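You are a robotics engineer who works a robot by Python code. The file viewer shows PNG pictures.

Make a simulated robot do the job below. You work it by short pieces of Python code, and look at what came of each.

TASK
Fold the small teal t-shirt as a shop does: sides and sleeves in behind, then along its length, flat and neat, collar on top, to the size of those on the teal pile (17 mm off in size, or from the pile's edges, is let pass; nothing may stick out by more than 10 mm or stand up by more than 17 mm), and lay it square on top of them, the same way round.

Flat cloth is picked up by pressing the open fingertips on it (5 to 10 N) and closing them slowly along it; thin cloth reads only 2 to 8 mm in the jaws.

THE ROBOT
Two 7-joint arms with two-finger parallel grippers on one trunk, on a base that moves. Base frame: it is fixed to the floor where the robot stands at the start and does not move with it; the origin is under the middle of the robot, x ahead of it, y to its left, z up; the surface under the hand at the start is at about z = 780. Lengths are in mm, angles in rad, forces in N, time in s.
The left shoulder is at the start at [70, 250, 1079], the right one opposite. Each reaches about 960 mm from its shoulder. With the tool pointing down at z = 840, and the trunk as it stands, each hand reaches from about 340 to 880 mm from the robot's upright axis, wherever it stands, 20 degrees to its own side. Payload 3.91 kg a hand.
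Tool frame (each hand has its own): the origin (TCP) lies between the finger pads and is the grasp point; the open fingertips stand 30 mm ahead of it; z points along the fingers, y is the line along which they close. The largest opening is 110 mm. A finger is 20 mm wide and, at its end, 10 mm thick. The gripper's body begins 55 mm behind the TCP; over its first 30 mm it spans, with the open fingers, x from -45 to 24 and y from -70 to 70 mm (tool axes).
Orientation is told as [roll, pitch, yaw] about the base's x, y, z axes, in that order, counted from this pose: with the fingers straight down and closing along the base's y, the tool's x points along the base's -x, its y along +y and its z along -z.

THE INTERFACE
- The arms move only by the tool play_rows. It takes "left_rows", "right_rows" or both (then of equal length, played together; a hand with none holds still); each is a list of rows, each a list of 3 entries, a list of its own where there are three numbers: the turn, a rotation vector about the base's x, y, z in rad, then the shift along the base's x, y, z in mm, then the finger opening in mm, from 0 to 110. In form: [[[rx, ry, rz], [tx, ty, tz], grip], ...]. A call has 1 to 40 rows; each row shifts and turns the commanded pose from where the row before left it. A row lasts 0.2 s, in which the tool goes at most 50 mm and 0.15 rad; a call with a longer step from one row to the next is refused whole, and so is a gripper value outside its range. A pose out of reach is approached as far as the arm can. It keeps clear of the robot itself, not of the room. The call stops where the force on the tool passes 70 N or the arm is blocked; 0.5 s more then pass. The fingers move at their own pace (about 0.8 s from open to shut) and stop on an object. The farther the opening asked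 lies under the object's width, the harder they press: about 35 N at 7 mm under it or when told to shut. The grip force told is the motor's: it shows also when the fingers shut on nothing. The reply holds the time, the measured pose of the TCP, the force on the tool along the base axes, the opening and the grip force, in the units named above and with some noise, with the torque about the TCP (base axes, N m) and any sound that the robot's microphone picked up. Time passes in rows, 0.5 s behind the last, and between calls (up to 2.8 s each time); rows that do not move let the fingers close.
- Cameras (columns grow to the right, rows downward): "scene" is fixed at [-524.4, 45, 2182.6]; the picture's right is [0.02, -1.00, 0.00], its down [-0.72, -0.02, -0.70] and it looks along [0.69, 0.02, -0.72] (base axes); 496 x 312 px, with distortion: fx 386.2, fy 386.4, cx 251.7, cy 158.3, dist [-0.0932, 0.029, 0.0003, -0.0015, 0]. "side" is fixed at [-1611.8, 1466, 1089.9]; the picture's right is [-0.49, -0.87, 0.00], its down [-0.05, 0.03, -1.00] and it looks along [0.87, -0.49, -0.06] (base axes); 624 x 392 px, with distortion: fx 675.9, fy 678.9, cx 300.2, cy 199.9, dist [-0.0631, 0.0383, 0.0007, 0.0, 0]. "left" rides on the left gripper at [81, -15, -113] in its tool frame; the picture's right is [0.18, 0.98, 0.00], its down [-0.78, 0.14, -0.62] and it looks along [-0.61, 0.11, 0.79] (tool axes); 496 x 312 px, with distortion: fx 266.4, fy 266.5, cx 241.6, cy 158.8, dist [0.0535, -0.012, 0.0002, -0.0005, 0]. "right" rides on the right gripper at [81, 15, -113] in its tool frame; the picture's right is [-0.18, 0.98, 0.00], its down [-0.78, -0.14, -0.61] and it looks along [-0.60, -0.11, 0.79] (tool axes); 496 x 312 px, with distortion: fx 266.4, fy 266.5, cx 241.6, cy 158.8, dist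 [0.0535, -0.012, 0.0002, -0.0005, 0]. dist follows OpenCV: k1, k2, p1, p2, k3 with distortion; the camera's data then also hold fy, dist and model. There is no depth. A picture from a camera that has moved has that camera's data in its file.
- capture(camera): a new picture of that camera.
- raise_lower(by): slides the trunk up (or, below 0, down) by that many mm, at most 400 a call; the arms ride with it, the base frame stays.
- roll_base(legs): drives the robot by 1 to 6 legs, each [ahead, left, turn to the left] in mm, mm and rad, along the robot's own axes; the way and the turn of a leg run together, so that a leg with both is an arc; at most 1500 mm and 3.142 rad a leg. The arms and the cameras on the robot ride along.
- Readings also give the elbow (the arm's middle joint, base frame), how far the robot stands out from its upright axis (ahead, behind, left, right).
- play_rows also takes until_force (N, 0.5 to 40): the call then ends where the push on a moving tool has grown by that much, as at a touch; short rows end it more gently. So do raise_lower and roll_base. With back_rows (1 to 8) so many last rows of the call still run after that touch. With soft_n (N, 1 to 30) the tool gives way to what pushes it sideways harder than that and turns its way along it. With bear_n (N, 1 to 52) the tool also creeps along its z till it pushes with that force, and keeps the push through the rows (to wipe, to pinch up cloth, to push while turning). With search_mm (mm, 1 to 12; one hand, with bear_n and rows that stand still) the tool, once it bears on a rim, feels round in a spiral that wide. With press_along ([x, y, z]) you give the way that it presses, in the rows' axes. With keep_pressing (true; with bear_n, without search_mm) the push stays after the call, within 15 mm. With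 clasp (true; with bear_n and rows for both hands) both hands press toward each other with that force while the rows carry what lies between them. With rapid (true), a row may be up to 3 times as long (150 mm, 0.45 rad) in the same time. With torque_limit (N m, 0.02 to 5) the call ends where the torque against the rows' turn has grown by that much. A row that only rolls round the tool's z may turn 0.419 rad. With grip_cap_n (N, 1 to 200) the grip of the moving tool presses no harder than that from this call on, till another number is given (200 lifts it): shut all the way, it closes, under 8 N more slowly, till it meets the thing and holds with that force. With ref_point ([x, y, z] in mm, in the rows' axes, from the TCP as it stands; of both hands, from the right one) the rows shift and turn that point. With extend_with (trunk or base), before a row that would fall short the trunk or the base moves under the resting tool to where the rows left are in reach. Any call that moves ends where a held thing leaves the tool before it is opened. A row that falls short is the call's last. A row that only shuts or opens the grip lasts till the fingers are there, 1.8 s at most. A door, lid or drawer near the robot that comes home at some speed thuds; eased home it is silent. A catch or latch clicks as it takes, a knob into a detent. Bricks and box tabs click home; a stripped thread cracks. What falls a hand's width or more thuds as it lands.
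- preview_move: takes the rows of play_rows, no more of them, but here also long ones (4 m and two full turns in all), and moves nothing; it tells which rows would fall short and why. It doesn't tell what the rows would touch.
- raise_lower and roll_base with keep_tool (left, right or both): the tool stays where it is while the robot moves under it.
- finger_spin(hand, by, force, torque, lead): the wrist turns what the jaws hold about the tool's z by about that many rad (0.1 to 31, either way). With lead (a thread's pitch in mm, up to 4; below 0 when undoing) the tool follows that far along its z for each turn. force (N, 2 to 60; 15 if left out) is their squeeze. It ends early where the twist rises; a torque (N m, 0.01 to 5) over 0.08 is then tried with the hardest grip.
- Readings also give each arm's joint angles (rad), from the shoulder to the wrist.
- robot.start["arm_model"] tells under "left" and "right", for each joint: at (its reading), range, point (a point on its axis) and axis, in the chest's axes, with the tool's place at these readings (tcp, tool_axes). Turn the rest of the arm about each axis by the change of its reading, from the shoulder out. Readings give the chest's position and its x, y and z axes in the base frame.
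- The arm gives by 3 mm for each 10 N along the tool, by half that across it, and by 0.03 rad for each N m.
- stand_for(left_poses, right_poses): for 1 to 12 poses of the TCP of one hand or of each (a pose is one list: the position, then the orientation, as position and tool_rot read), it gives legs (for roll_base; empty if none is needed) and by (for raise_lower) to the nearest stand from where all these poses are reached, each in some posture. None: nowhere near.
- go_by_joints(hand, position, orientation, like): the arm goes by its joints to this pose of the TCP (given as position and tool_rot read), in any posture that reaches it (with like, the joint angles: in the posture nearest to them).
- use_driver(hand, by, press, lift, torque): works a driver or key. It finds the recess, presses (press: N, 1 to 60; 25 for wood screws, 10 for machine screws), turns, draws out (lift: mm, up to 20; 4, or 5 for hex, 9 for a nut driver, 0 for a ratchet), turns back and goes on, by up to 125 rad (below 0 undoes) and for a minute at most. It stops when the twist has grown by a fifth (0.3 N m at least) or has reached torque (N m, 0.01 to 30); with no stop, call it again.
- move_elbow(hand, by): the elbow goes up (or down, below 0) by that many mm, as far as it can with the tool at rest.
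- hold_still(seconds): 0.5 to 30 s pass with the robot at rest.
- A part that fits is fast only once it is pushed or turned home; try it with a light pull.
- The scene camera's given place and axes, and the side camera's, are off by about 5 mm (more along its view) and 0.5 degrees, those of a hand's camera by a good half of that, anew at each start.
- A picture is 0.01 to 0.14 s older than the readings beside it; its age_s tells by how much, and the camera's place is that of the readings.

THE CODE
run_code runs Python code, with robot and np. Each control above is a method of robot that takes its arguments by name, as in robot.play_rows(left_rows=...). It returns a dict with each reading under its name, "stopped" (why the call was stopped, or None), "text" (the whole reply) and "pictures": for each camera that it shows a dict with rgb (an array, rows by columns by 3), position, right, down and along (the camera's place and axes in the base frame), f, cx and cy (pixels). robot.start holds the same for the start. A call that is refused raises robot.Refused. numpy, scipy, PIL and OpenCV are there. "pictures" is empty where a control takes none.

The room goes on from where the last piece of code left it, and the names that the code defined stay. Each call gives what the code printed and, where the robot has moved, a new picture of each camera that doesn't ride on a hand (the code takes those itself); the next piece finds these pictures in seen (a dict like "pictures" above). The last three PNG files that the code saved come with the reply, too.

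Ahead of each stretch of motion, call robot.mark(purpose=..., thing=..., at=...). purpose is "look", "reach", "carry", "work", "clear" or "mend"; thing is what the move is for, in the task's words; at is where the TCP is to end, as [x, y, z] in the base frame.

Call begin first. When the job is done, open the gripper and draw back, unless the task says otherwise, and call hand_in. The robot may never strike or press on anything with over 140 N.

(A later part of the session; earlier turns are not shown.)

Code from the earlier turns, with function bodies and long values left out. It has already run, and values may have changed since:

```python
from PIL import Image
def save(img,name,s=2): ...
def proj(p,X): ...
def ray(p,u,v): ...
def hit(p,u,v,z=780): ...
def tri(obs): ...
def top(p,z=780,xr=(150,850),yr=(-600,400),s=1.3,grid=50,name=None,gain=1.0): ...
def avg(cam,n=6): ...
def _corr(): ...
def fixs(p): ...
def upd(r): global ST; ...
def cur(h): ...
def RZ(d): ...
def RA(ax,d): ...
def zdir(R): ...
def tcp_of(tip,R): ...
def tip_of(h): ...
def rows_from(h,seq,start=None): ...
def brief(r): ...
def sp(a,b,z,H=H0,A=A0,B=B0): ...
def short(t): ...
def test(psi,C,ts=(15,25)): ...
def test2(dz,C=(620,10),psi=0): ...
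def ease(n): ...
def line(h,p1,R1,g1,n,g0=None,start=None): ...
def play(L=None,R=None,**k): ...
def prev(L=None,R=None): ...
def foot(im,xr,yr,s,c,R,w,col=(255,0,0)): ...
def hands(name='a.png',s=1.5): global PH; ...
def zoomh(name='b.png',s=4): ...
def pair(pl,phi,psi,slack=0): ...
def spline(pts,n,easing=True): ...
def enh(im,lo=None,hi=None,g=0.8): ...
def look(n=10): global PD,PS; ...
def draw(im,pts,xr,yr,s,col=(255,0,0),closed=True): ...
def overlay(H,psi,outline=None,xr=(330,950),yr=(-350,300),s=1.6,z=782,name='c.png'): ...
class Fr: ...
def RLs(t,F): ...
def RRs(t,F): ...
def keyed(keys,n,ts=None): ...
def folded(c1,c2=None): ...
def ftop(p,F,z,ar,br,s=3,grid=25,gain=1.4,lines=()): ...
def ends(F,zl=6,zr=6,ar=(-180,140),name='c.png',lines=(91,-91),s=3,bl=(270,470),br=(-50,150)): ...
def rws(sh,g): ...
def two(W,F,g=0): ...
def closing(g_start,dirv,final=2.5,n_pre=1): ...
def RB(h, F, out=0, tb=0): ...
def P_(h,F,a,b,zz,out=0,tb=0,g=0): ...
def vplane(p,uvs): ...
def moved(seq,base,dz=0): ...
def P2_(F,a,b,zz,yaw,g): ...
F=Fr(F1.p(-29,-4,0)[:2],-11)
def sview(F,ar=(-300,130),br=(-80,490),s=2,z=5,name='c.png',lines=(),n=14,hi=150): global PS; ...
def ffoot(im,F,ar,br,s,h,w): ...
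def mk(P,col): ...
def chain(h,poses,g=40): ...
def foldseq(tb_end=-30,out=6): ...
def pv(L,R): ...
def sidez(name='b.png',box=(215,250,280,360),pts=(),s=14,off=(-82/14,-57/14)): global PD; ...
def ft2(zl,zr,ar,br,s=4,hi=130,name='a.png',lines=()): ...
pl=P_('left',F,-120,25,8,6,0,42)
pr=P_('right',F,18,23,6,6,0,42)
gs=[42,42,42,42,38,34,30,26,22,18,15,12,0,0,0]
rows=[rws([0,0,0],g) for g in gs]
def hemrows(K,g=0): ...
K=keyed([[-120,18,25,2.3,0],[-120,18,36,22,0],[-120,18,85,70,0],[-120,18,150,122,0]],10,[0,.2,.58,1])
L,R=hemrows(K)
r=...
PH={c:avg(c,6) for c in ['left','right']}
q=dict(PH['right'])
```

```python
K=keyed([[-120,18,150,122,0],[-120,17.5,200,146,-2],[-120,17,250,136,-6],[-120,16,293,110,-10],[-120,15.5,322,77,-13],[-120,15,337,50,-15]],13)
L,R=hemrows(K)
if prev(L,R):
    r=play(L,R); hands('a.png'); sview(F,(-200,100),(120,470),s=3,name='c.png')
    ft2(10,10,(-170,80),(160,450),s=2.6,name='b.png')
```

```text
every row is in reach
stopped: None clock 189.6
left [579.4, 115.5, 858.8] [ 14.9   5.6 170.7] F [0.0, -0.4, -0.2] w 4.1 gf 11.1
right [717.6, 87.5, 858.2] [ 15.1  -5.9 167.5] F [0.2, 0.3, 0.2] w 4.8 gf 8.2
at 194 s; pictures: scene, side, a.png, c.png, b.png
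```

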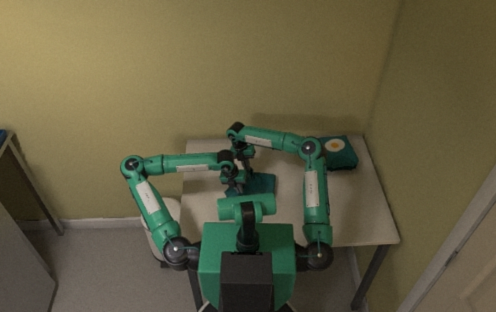

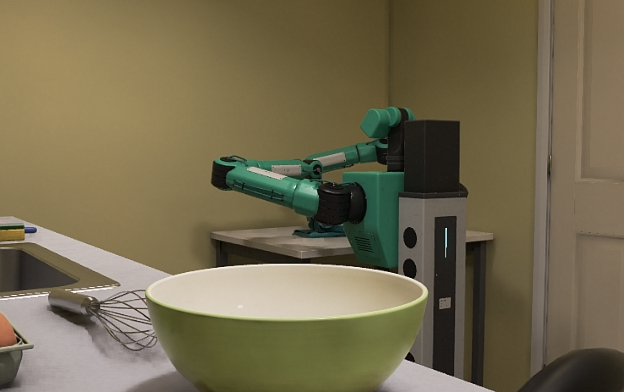

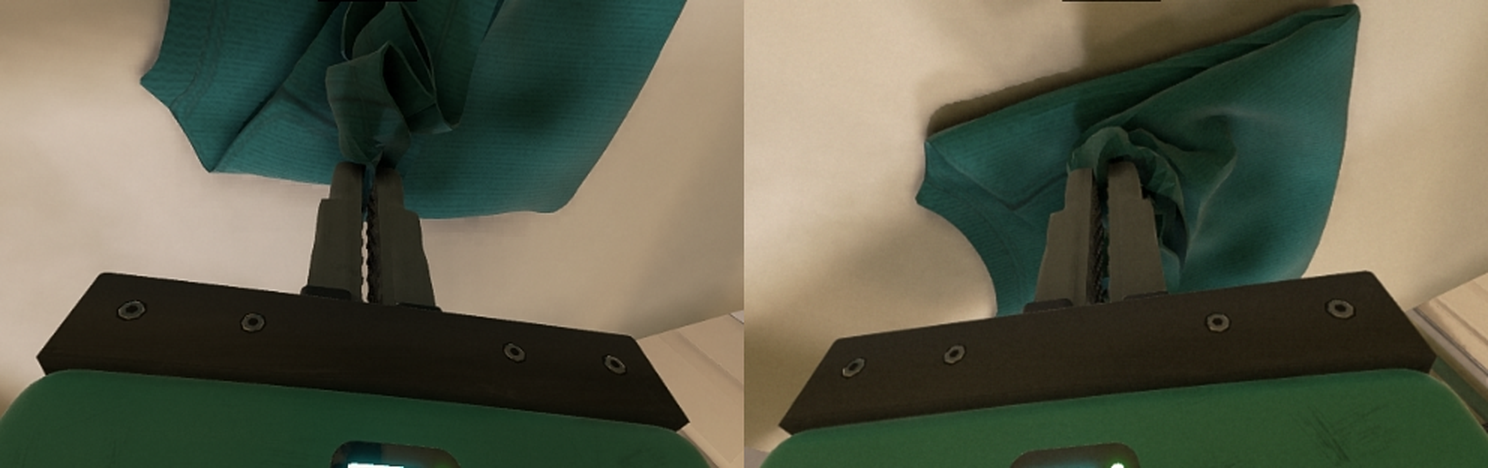

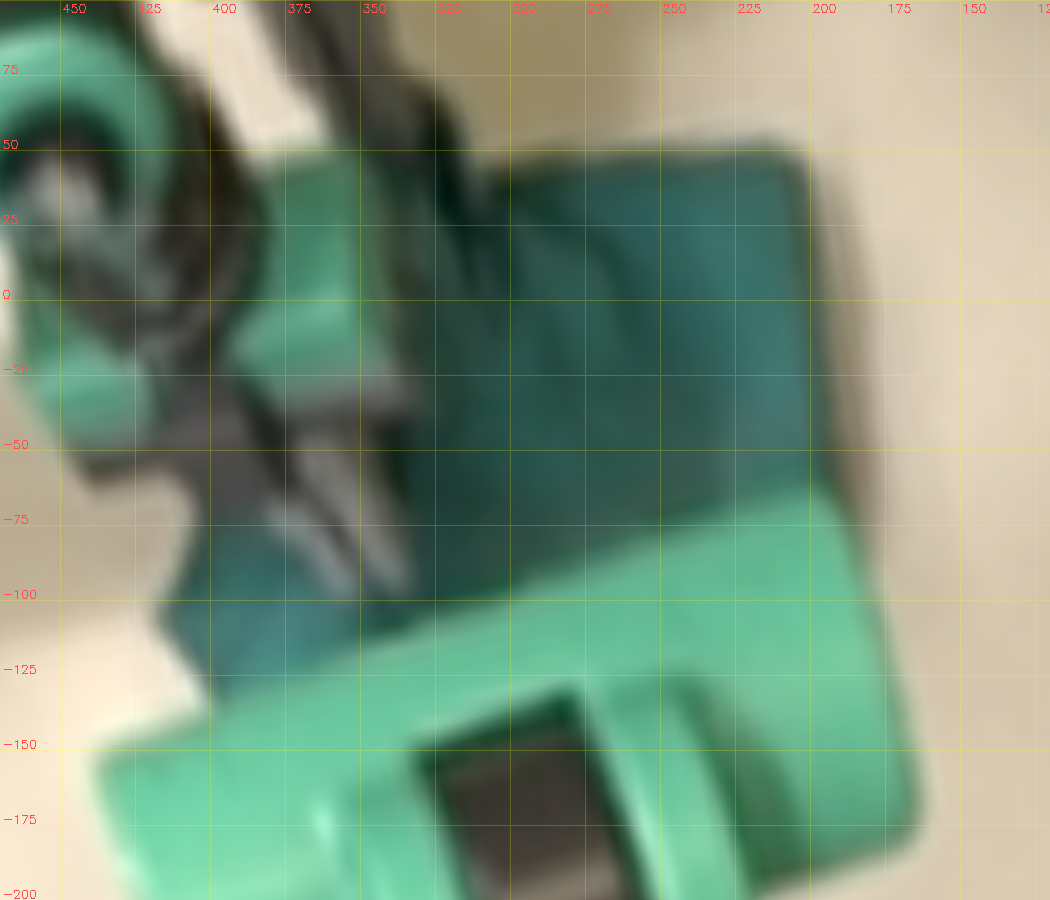

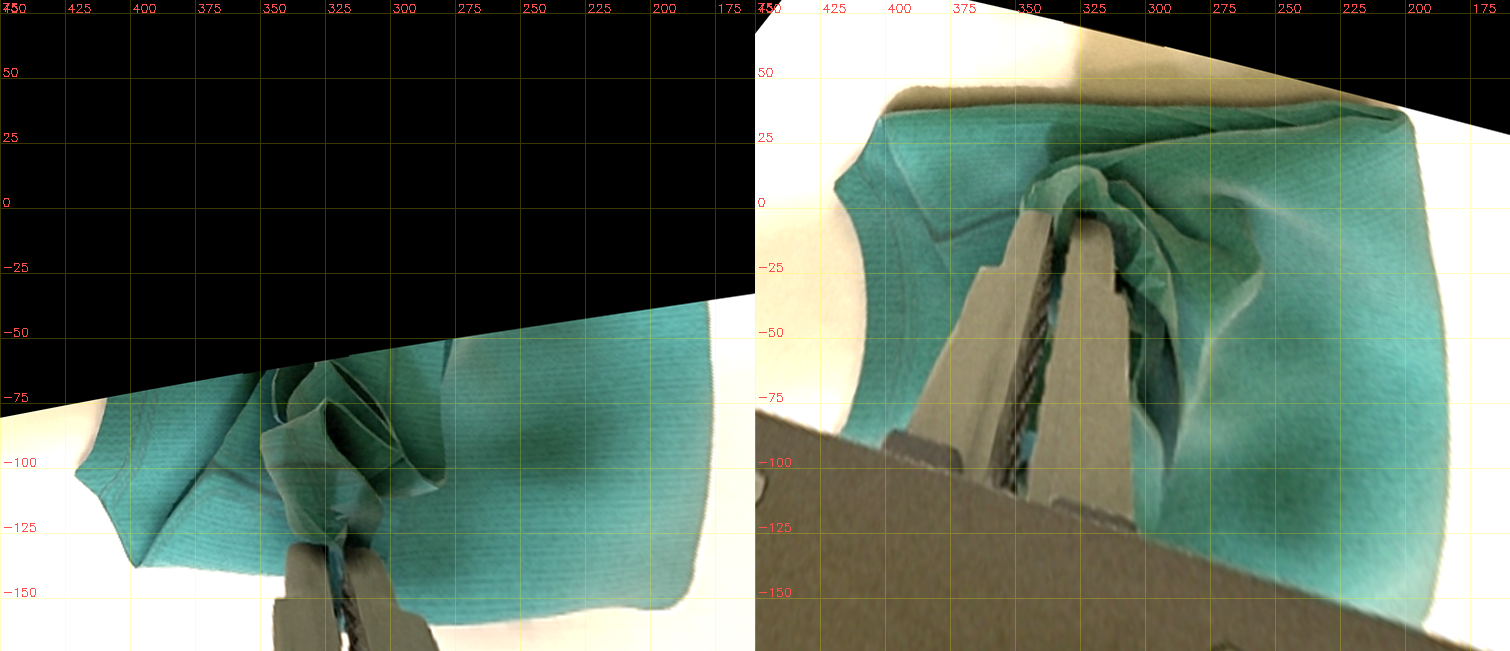

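```python
PH={c:avg(c,8) for c in ['left','right']}
save(enh(PH['left']['rgb'][0:160,150:400],hi=100),'a.png',5.5)
save(enh(PH['right']['rgb'][30:220,150:400],hi=110),'b.png',5.5)
sidez('c.png',box=(205,250,280,360))
```

```text
at 194 s; pictures: a.png, b.png, c.png
```

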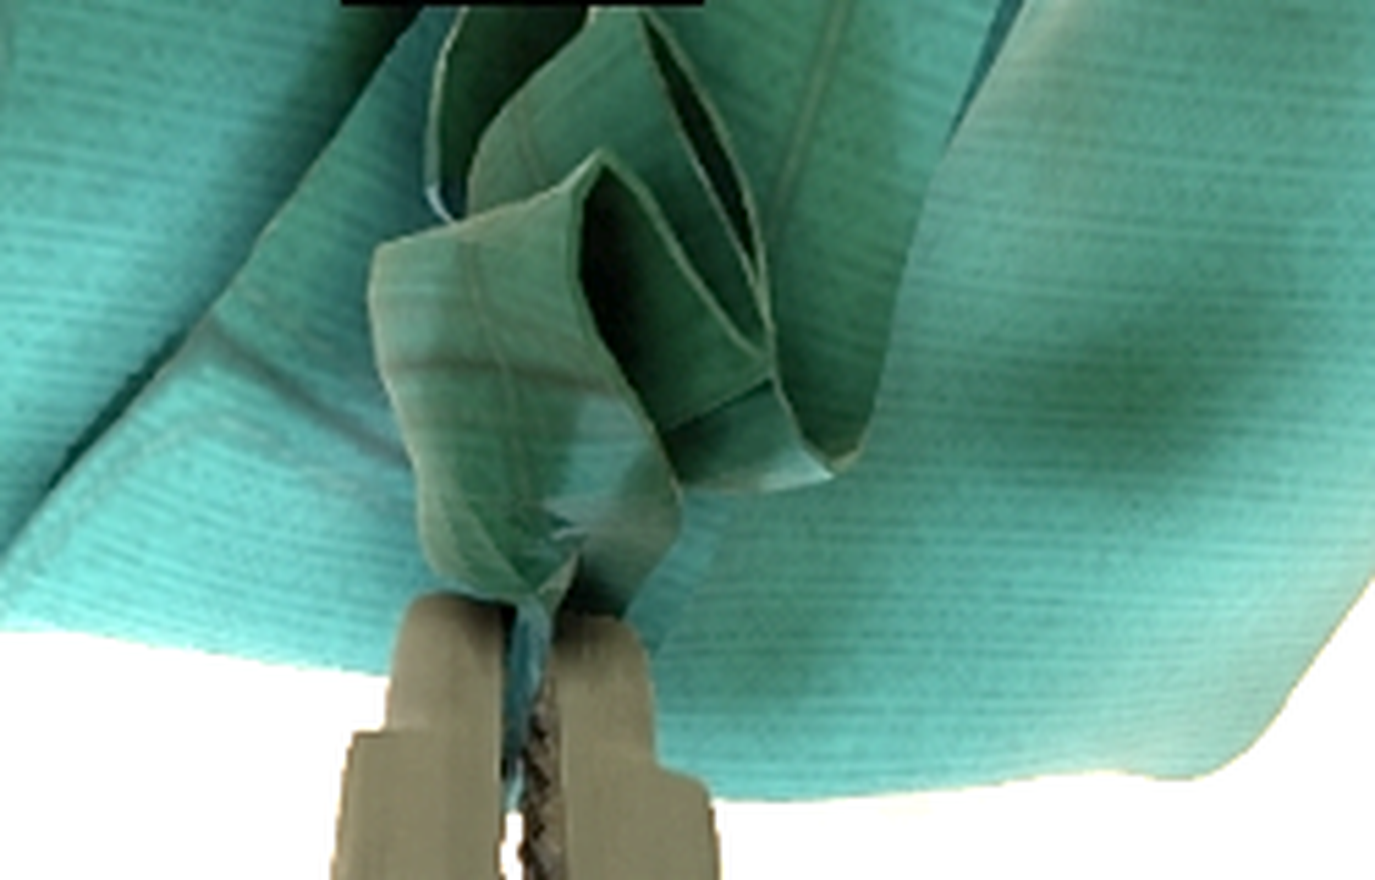

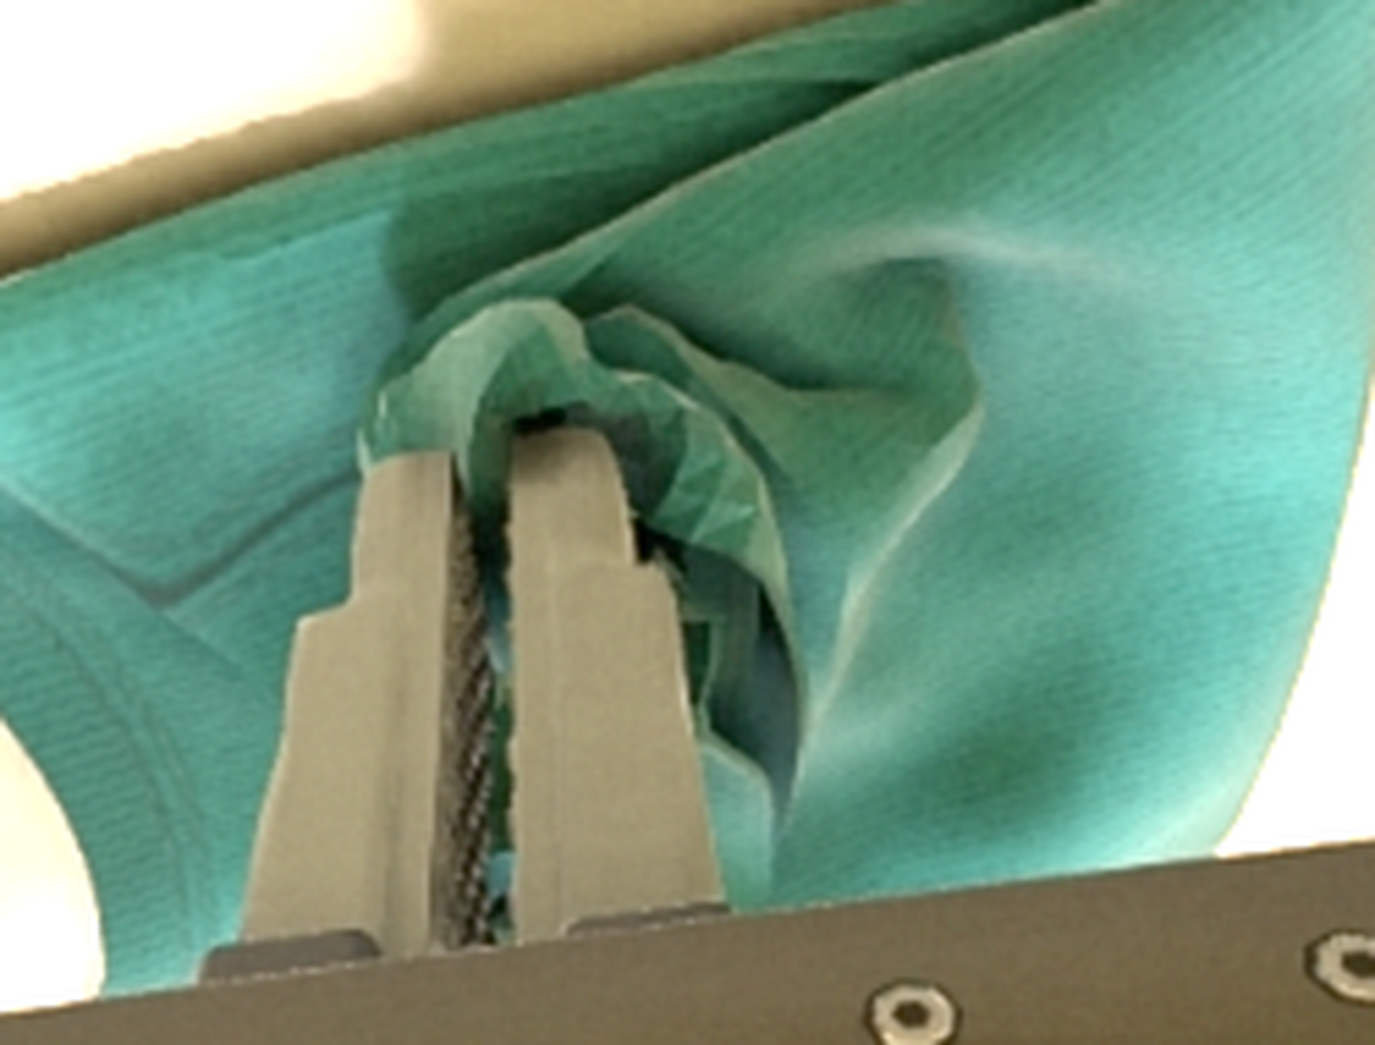

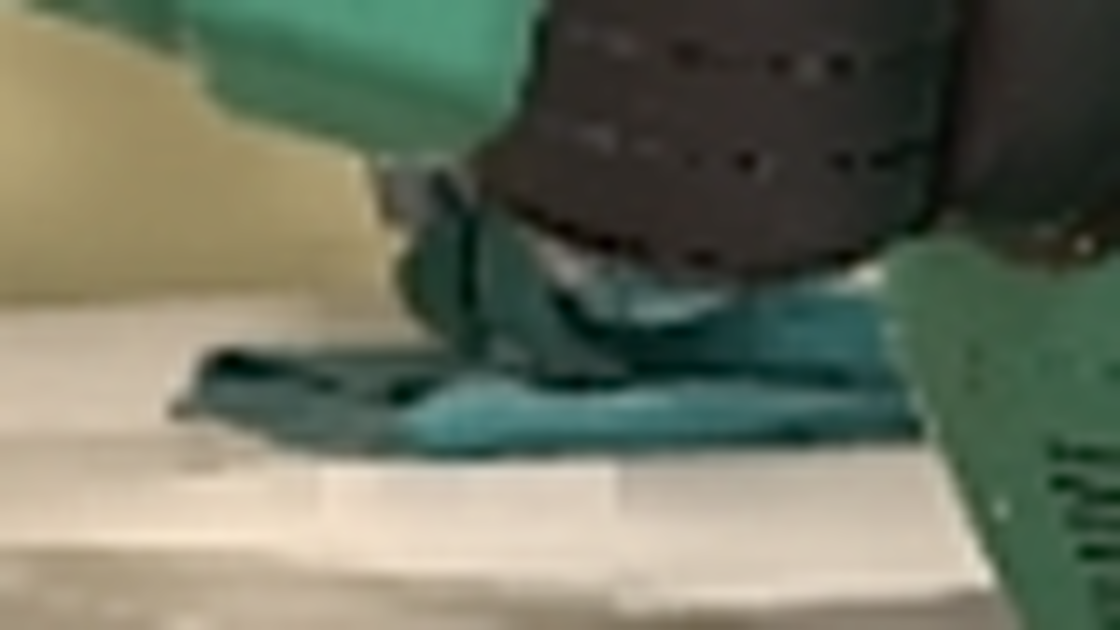

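```python
KL=keyed([[-120,337,50,-15],[-118.5,349,35,-15],[-117,357,20,-15]],5); KR=keyed([[15,335.5,50,-15],[16,346,35,-15],[17,352,20,-15]],5)
L=[P_('left',F,k[0],k[1],k[2],6,k[3],0) for k in KL]; R=[P_('right',F,k[0],k[1],k[2],6,k[3],0) for k in KR]
if prev(L,R):
    r=play(L,R); hands('a.png'); sview(F,(-200,100),(120,470),s=3,name='c.png')
    ft2(14,14,(-170,80),(160,450),s=2.6,name='b.png')
```

```text
every row is in reach
stopped: None clock 195.3
left [586.3, 134.9, 828.4] [ 15.5   5.6 170.7] F [-0.4, -0.3, 0.1] w 4.1 gf 11.0
right [723.2, 103.3, 829.3] [ 15.1  -5.9 167.5] F [-0.1, 0.2, 0.7] w 4.8 gf 7.9
at 203 s; pictures: scene, side, a.png, c.png, b.png
```

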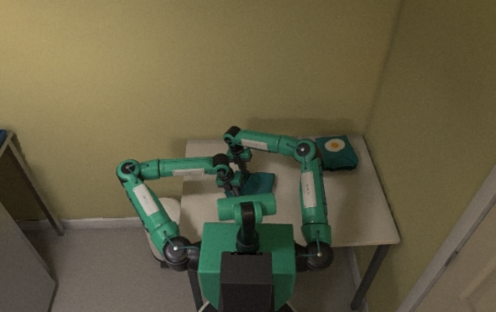

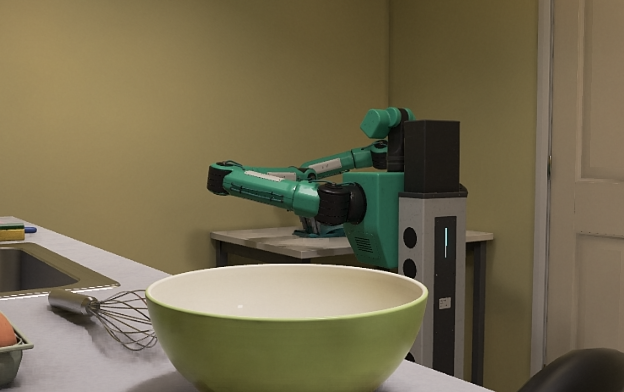

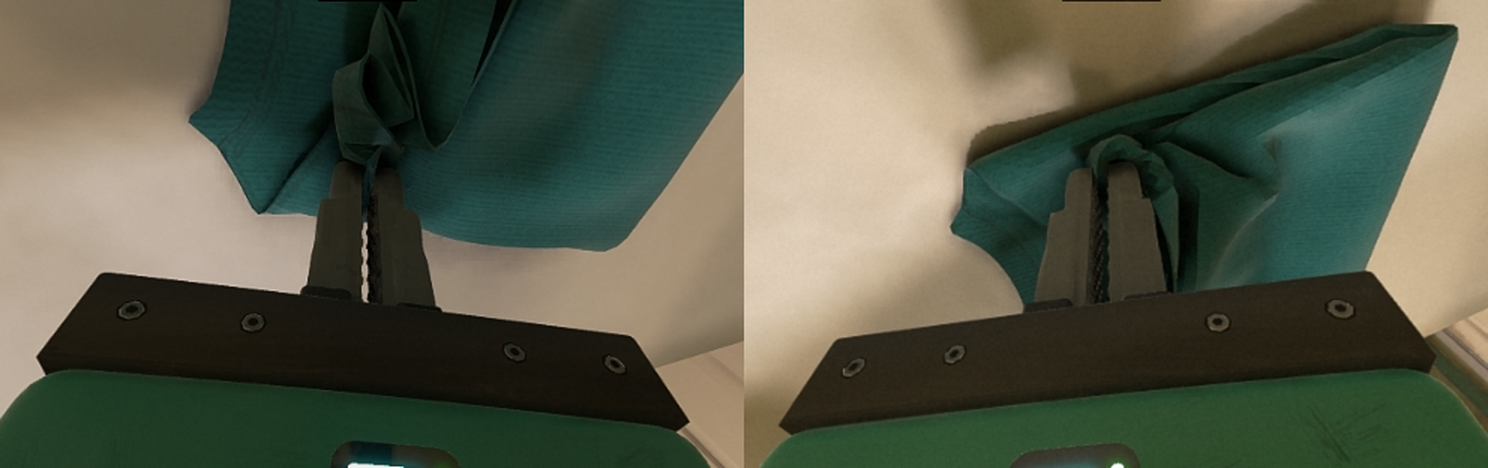

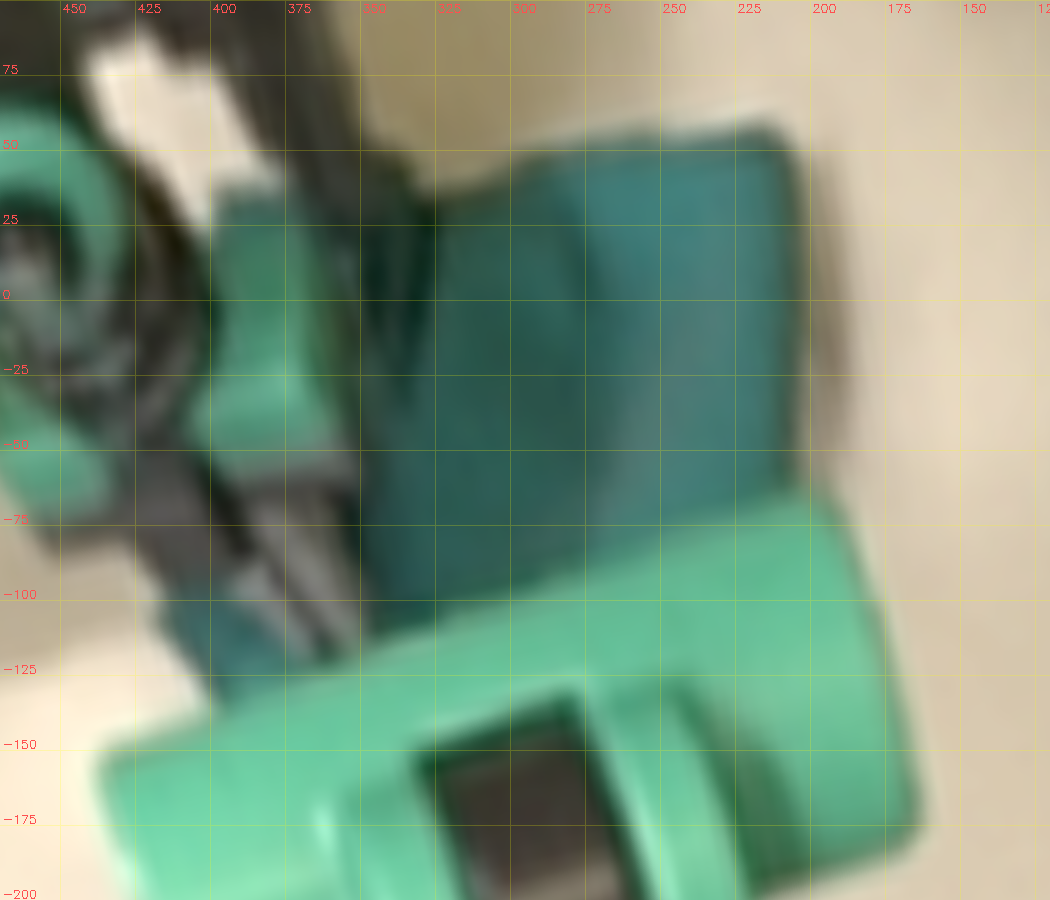

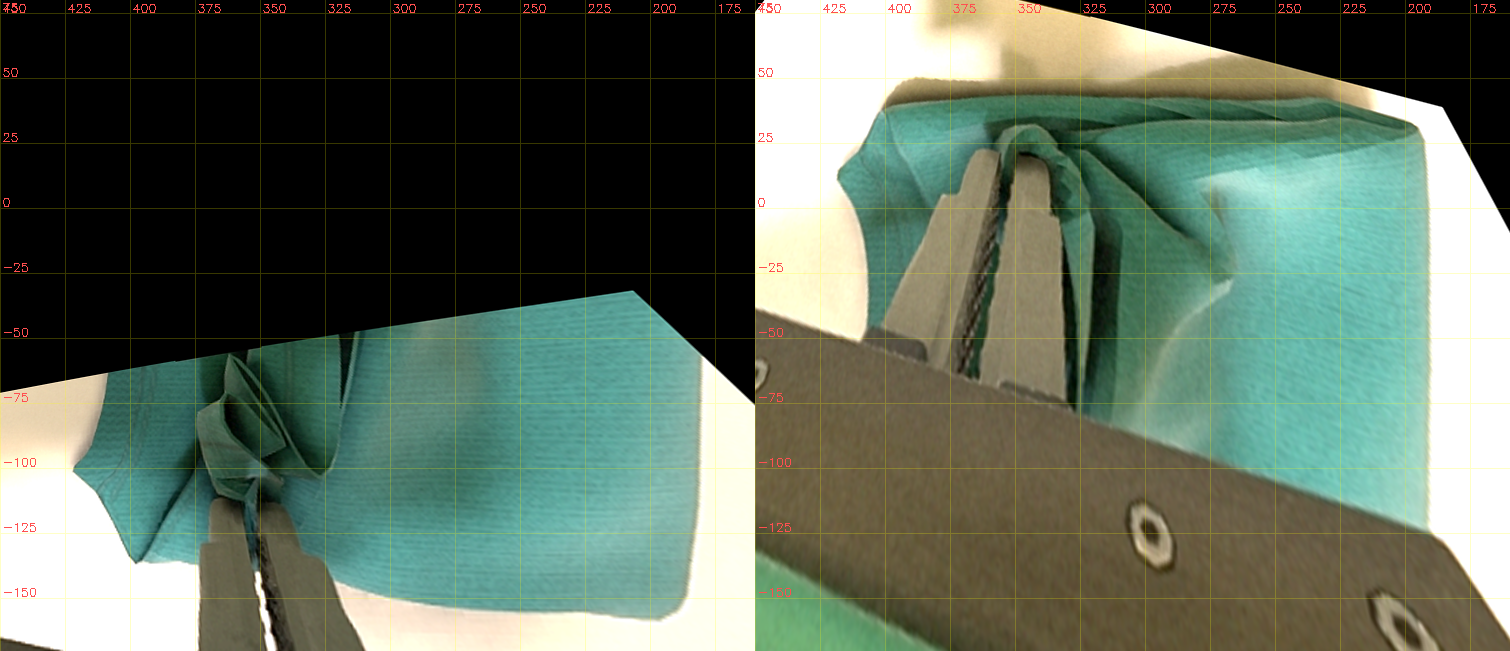

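```python
PH={c:avg(c,8) for c in ['left','right']}
save(enh(PH['left']['rgb'][0:180,110:496],hi=100),'a.png',3.8)
save(enh(PH['right']['rgb'][0:210,130:490],hi=110),'b.png',4)
sidez('c.png',box=(205,250,280,360))
```

```text
at 218 s; pictures: a.png, b.png, c.png
```

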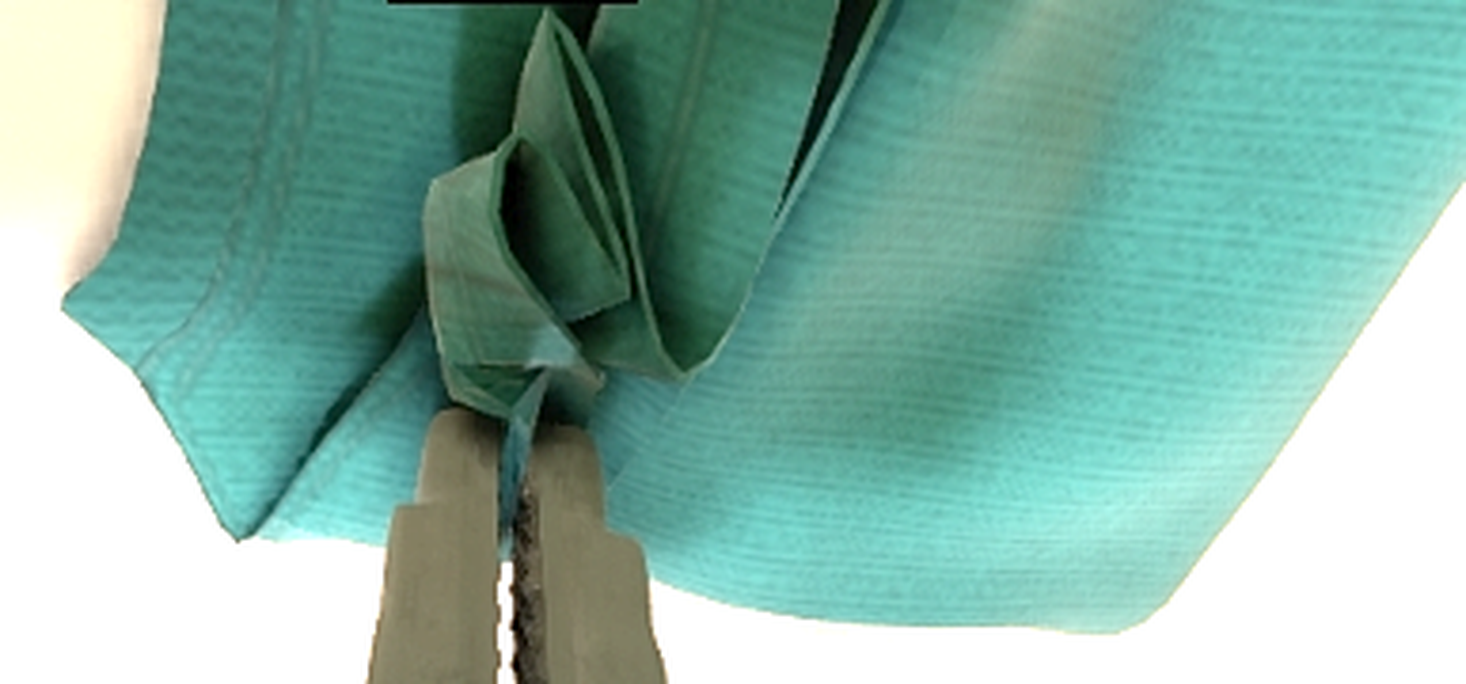

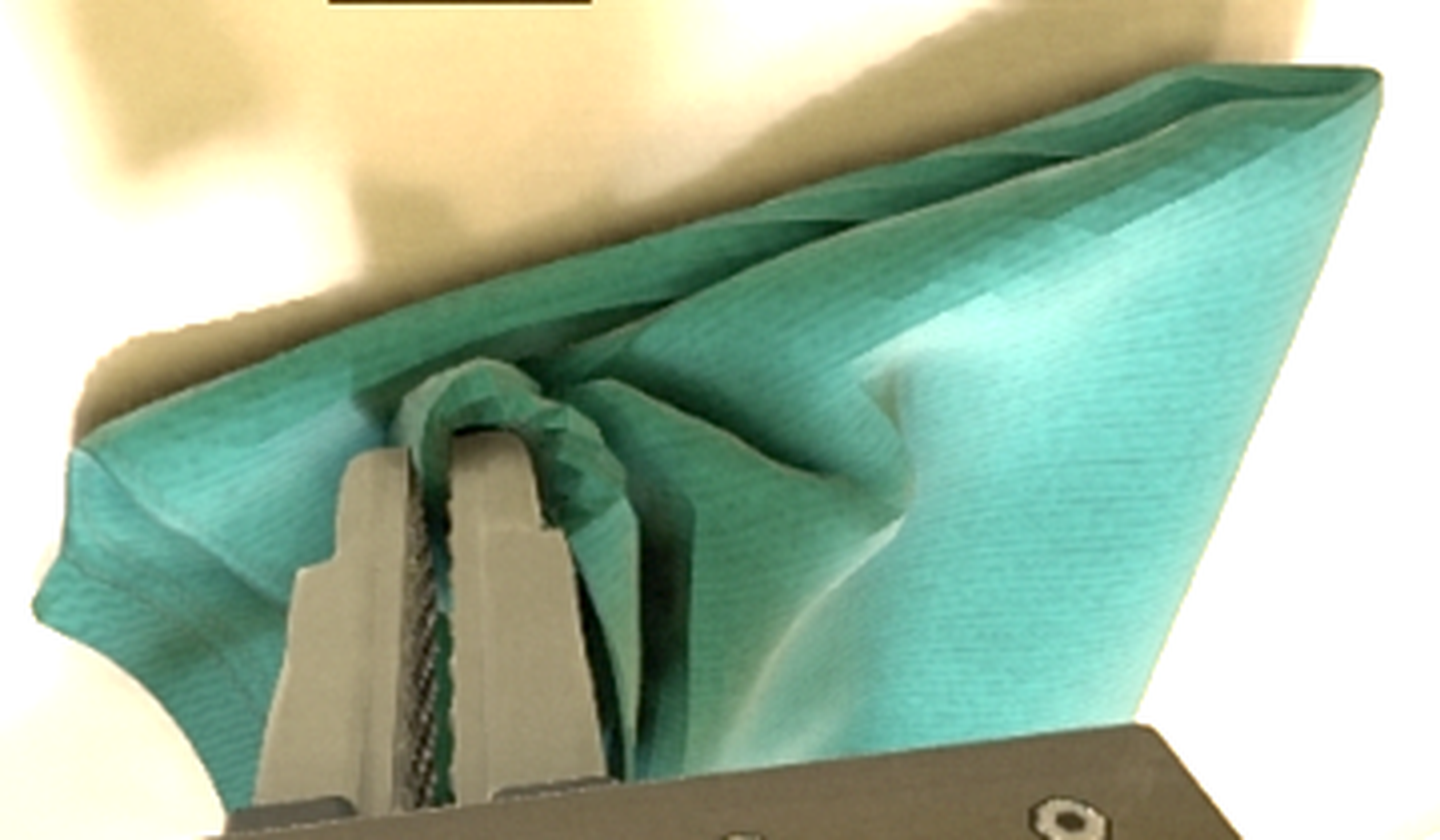

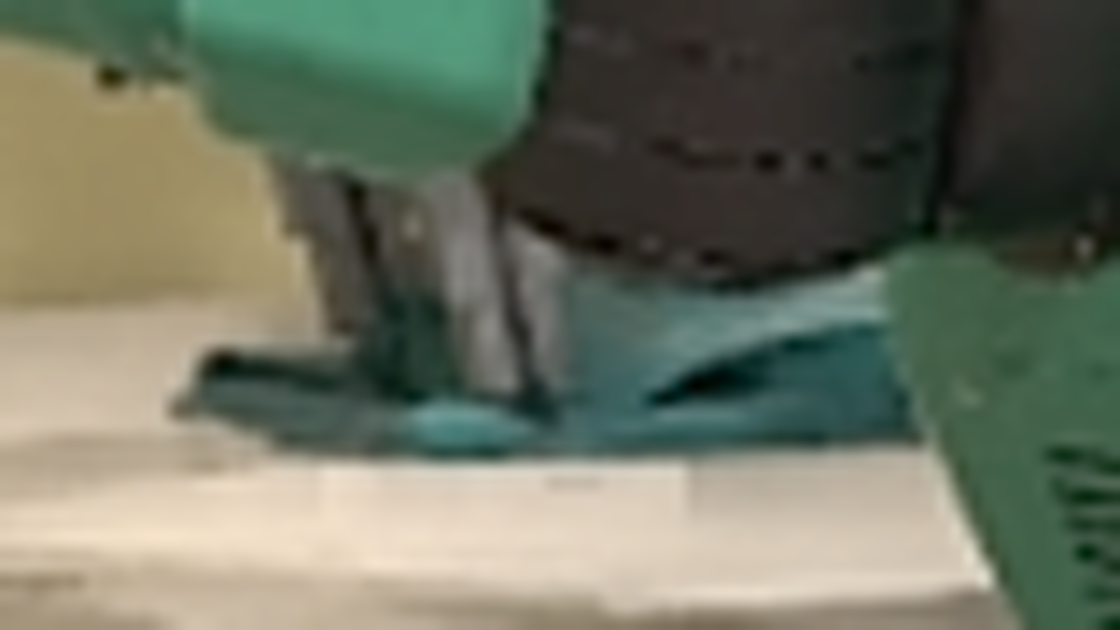

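```python
robot.mark(purpose='clear',thing='hem of the small teal t-shirt',at=P_('left',F,-112,345,62,6,-5,0)[0].round().tolist())
KL=[[-117,357,20,-15,14],[-117,357,21,-15,24],[-117,358,26,-15,28]]+keyed([[-117,358,26,-15,28],[-116,360,50,-12,28],[-114,350,68,-5,24]],5).tolist()
KR=[[17,352,20,-15,14],[17,352,21,-15,24],[17,353,26,-15,28]]+keyed([[17,353,26,-15,28],[17,355,50,-12,28],[17,345,68,-5,24]],5).tolist()
L=[P_('left',F,k[0],k[1],k[2],6,k[3],k[4]) for k in KL]; R=[P_('right',F,k[0],k[1],k[2],6,k[3],k[4]) for k in KR]
if prev(L,R):
    r=play(L,R); hands('a.png'); sidez('c.png',box=(205,250,280,360))
    ft2(20,20,(-170,80),(160,450),s=2.6,name='b.png')
```

```text
every row is in reach
stopped: None clock 220.3
left [587.1, 121.6, 878.0] [  4.9   5.9 169.6] F [0.2, 0.2, -0.1] w 25.2 gf 0.1
right [719.9, 90.6, 877.8] [  5.1  -6.1 168.5] F [0.0, 0.2, 0.3] w 24.8 gf 0.0
at 220 s; pictures: scene, side, a.png, c.png, b.png
```

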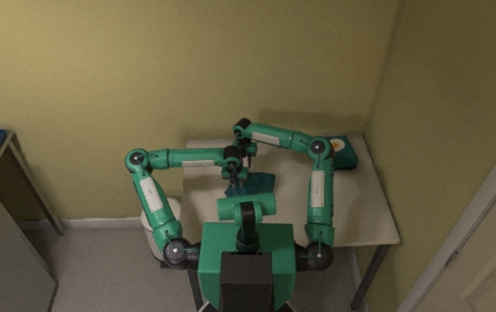

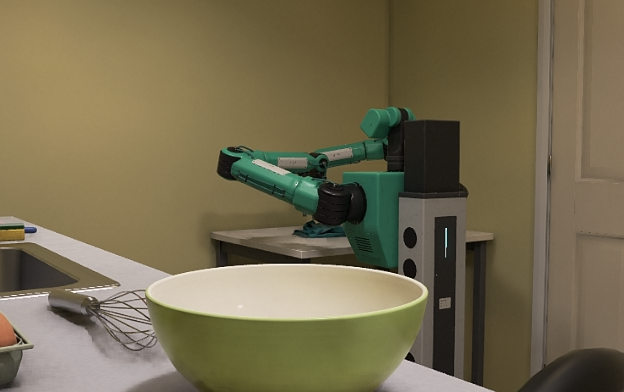

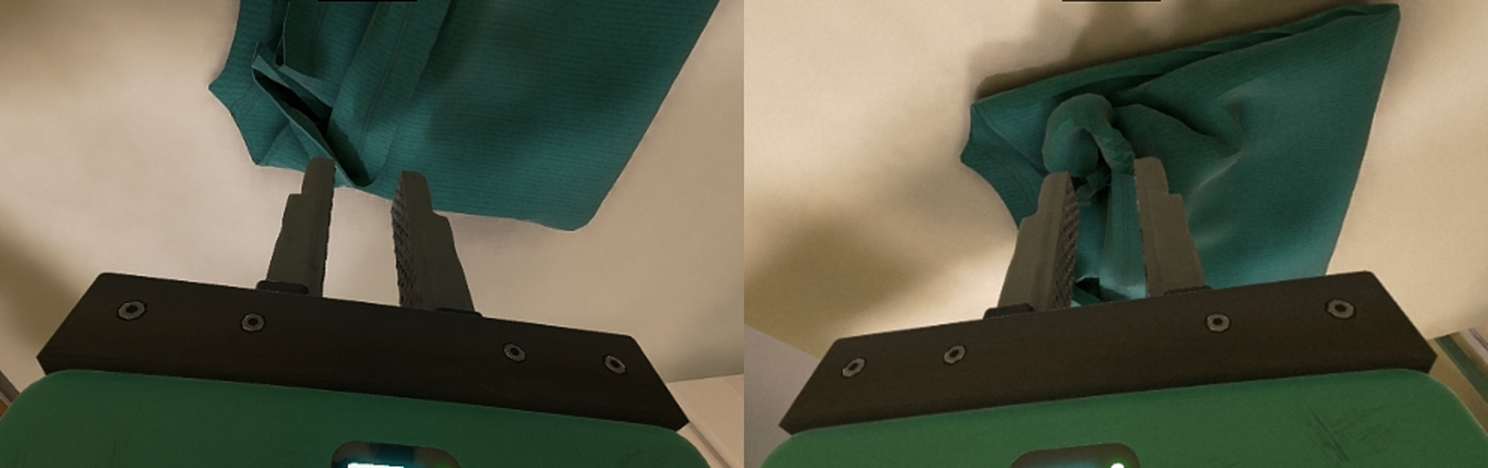

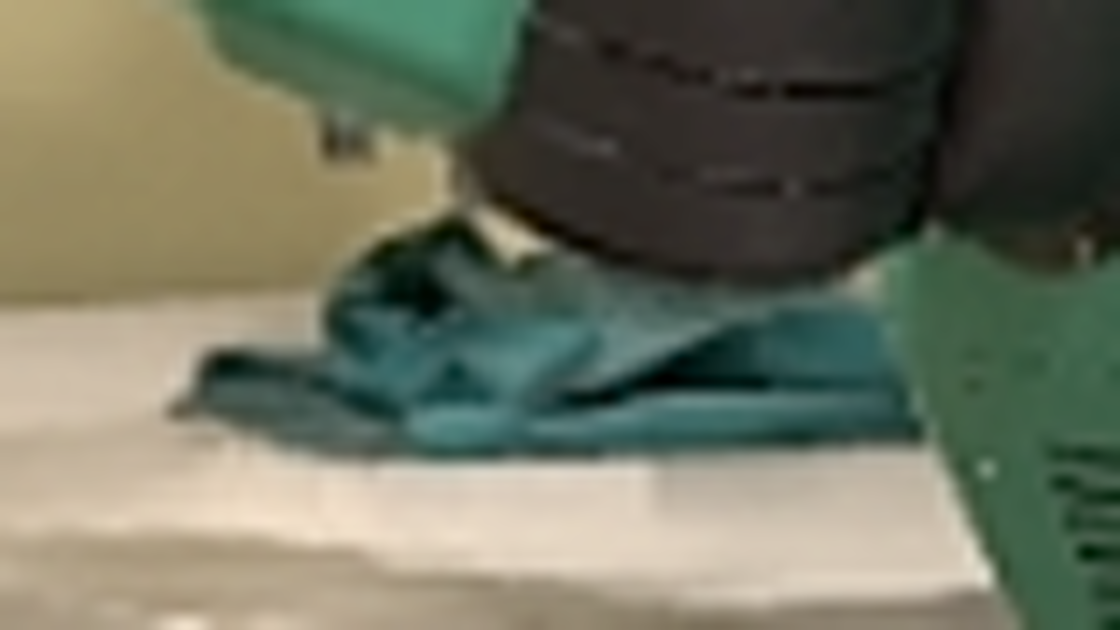

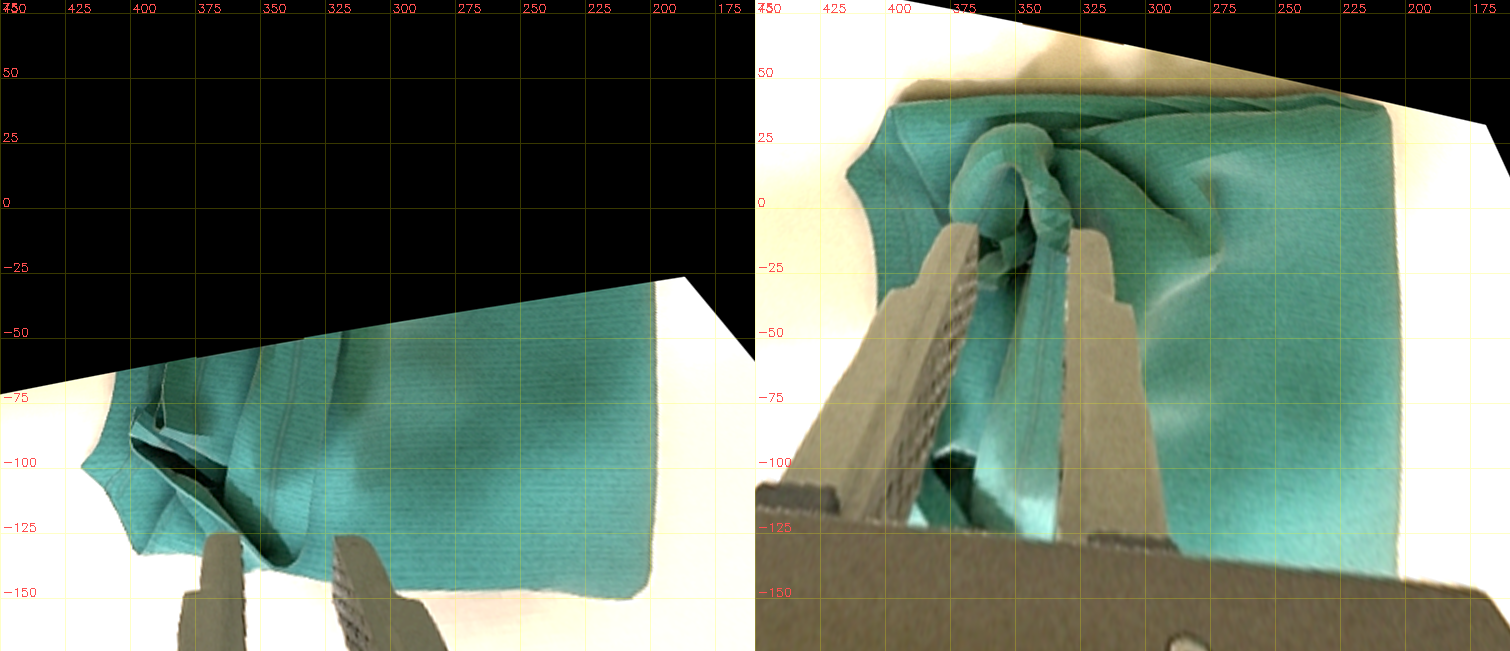

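```python
PH={c:avg(c,8) for c in ['left','right']}
save(enh(PH['left']['rgb'][0:170,120:330],hi=110),'a.png',6)
save(enh(PH['right']['rgb'][20:215,130:360],hi=110),'b.png',6)
PS=avg('scene',20); save(enh(PS['rgb'][155:205,215:290],hi=110),'c.png',14)
```

```text
at 220 s; pictures: a.png, b.png, c.png
```

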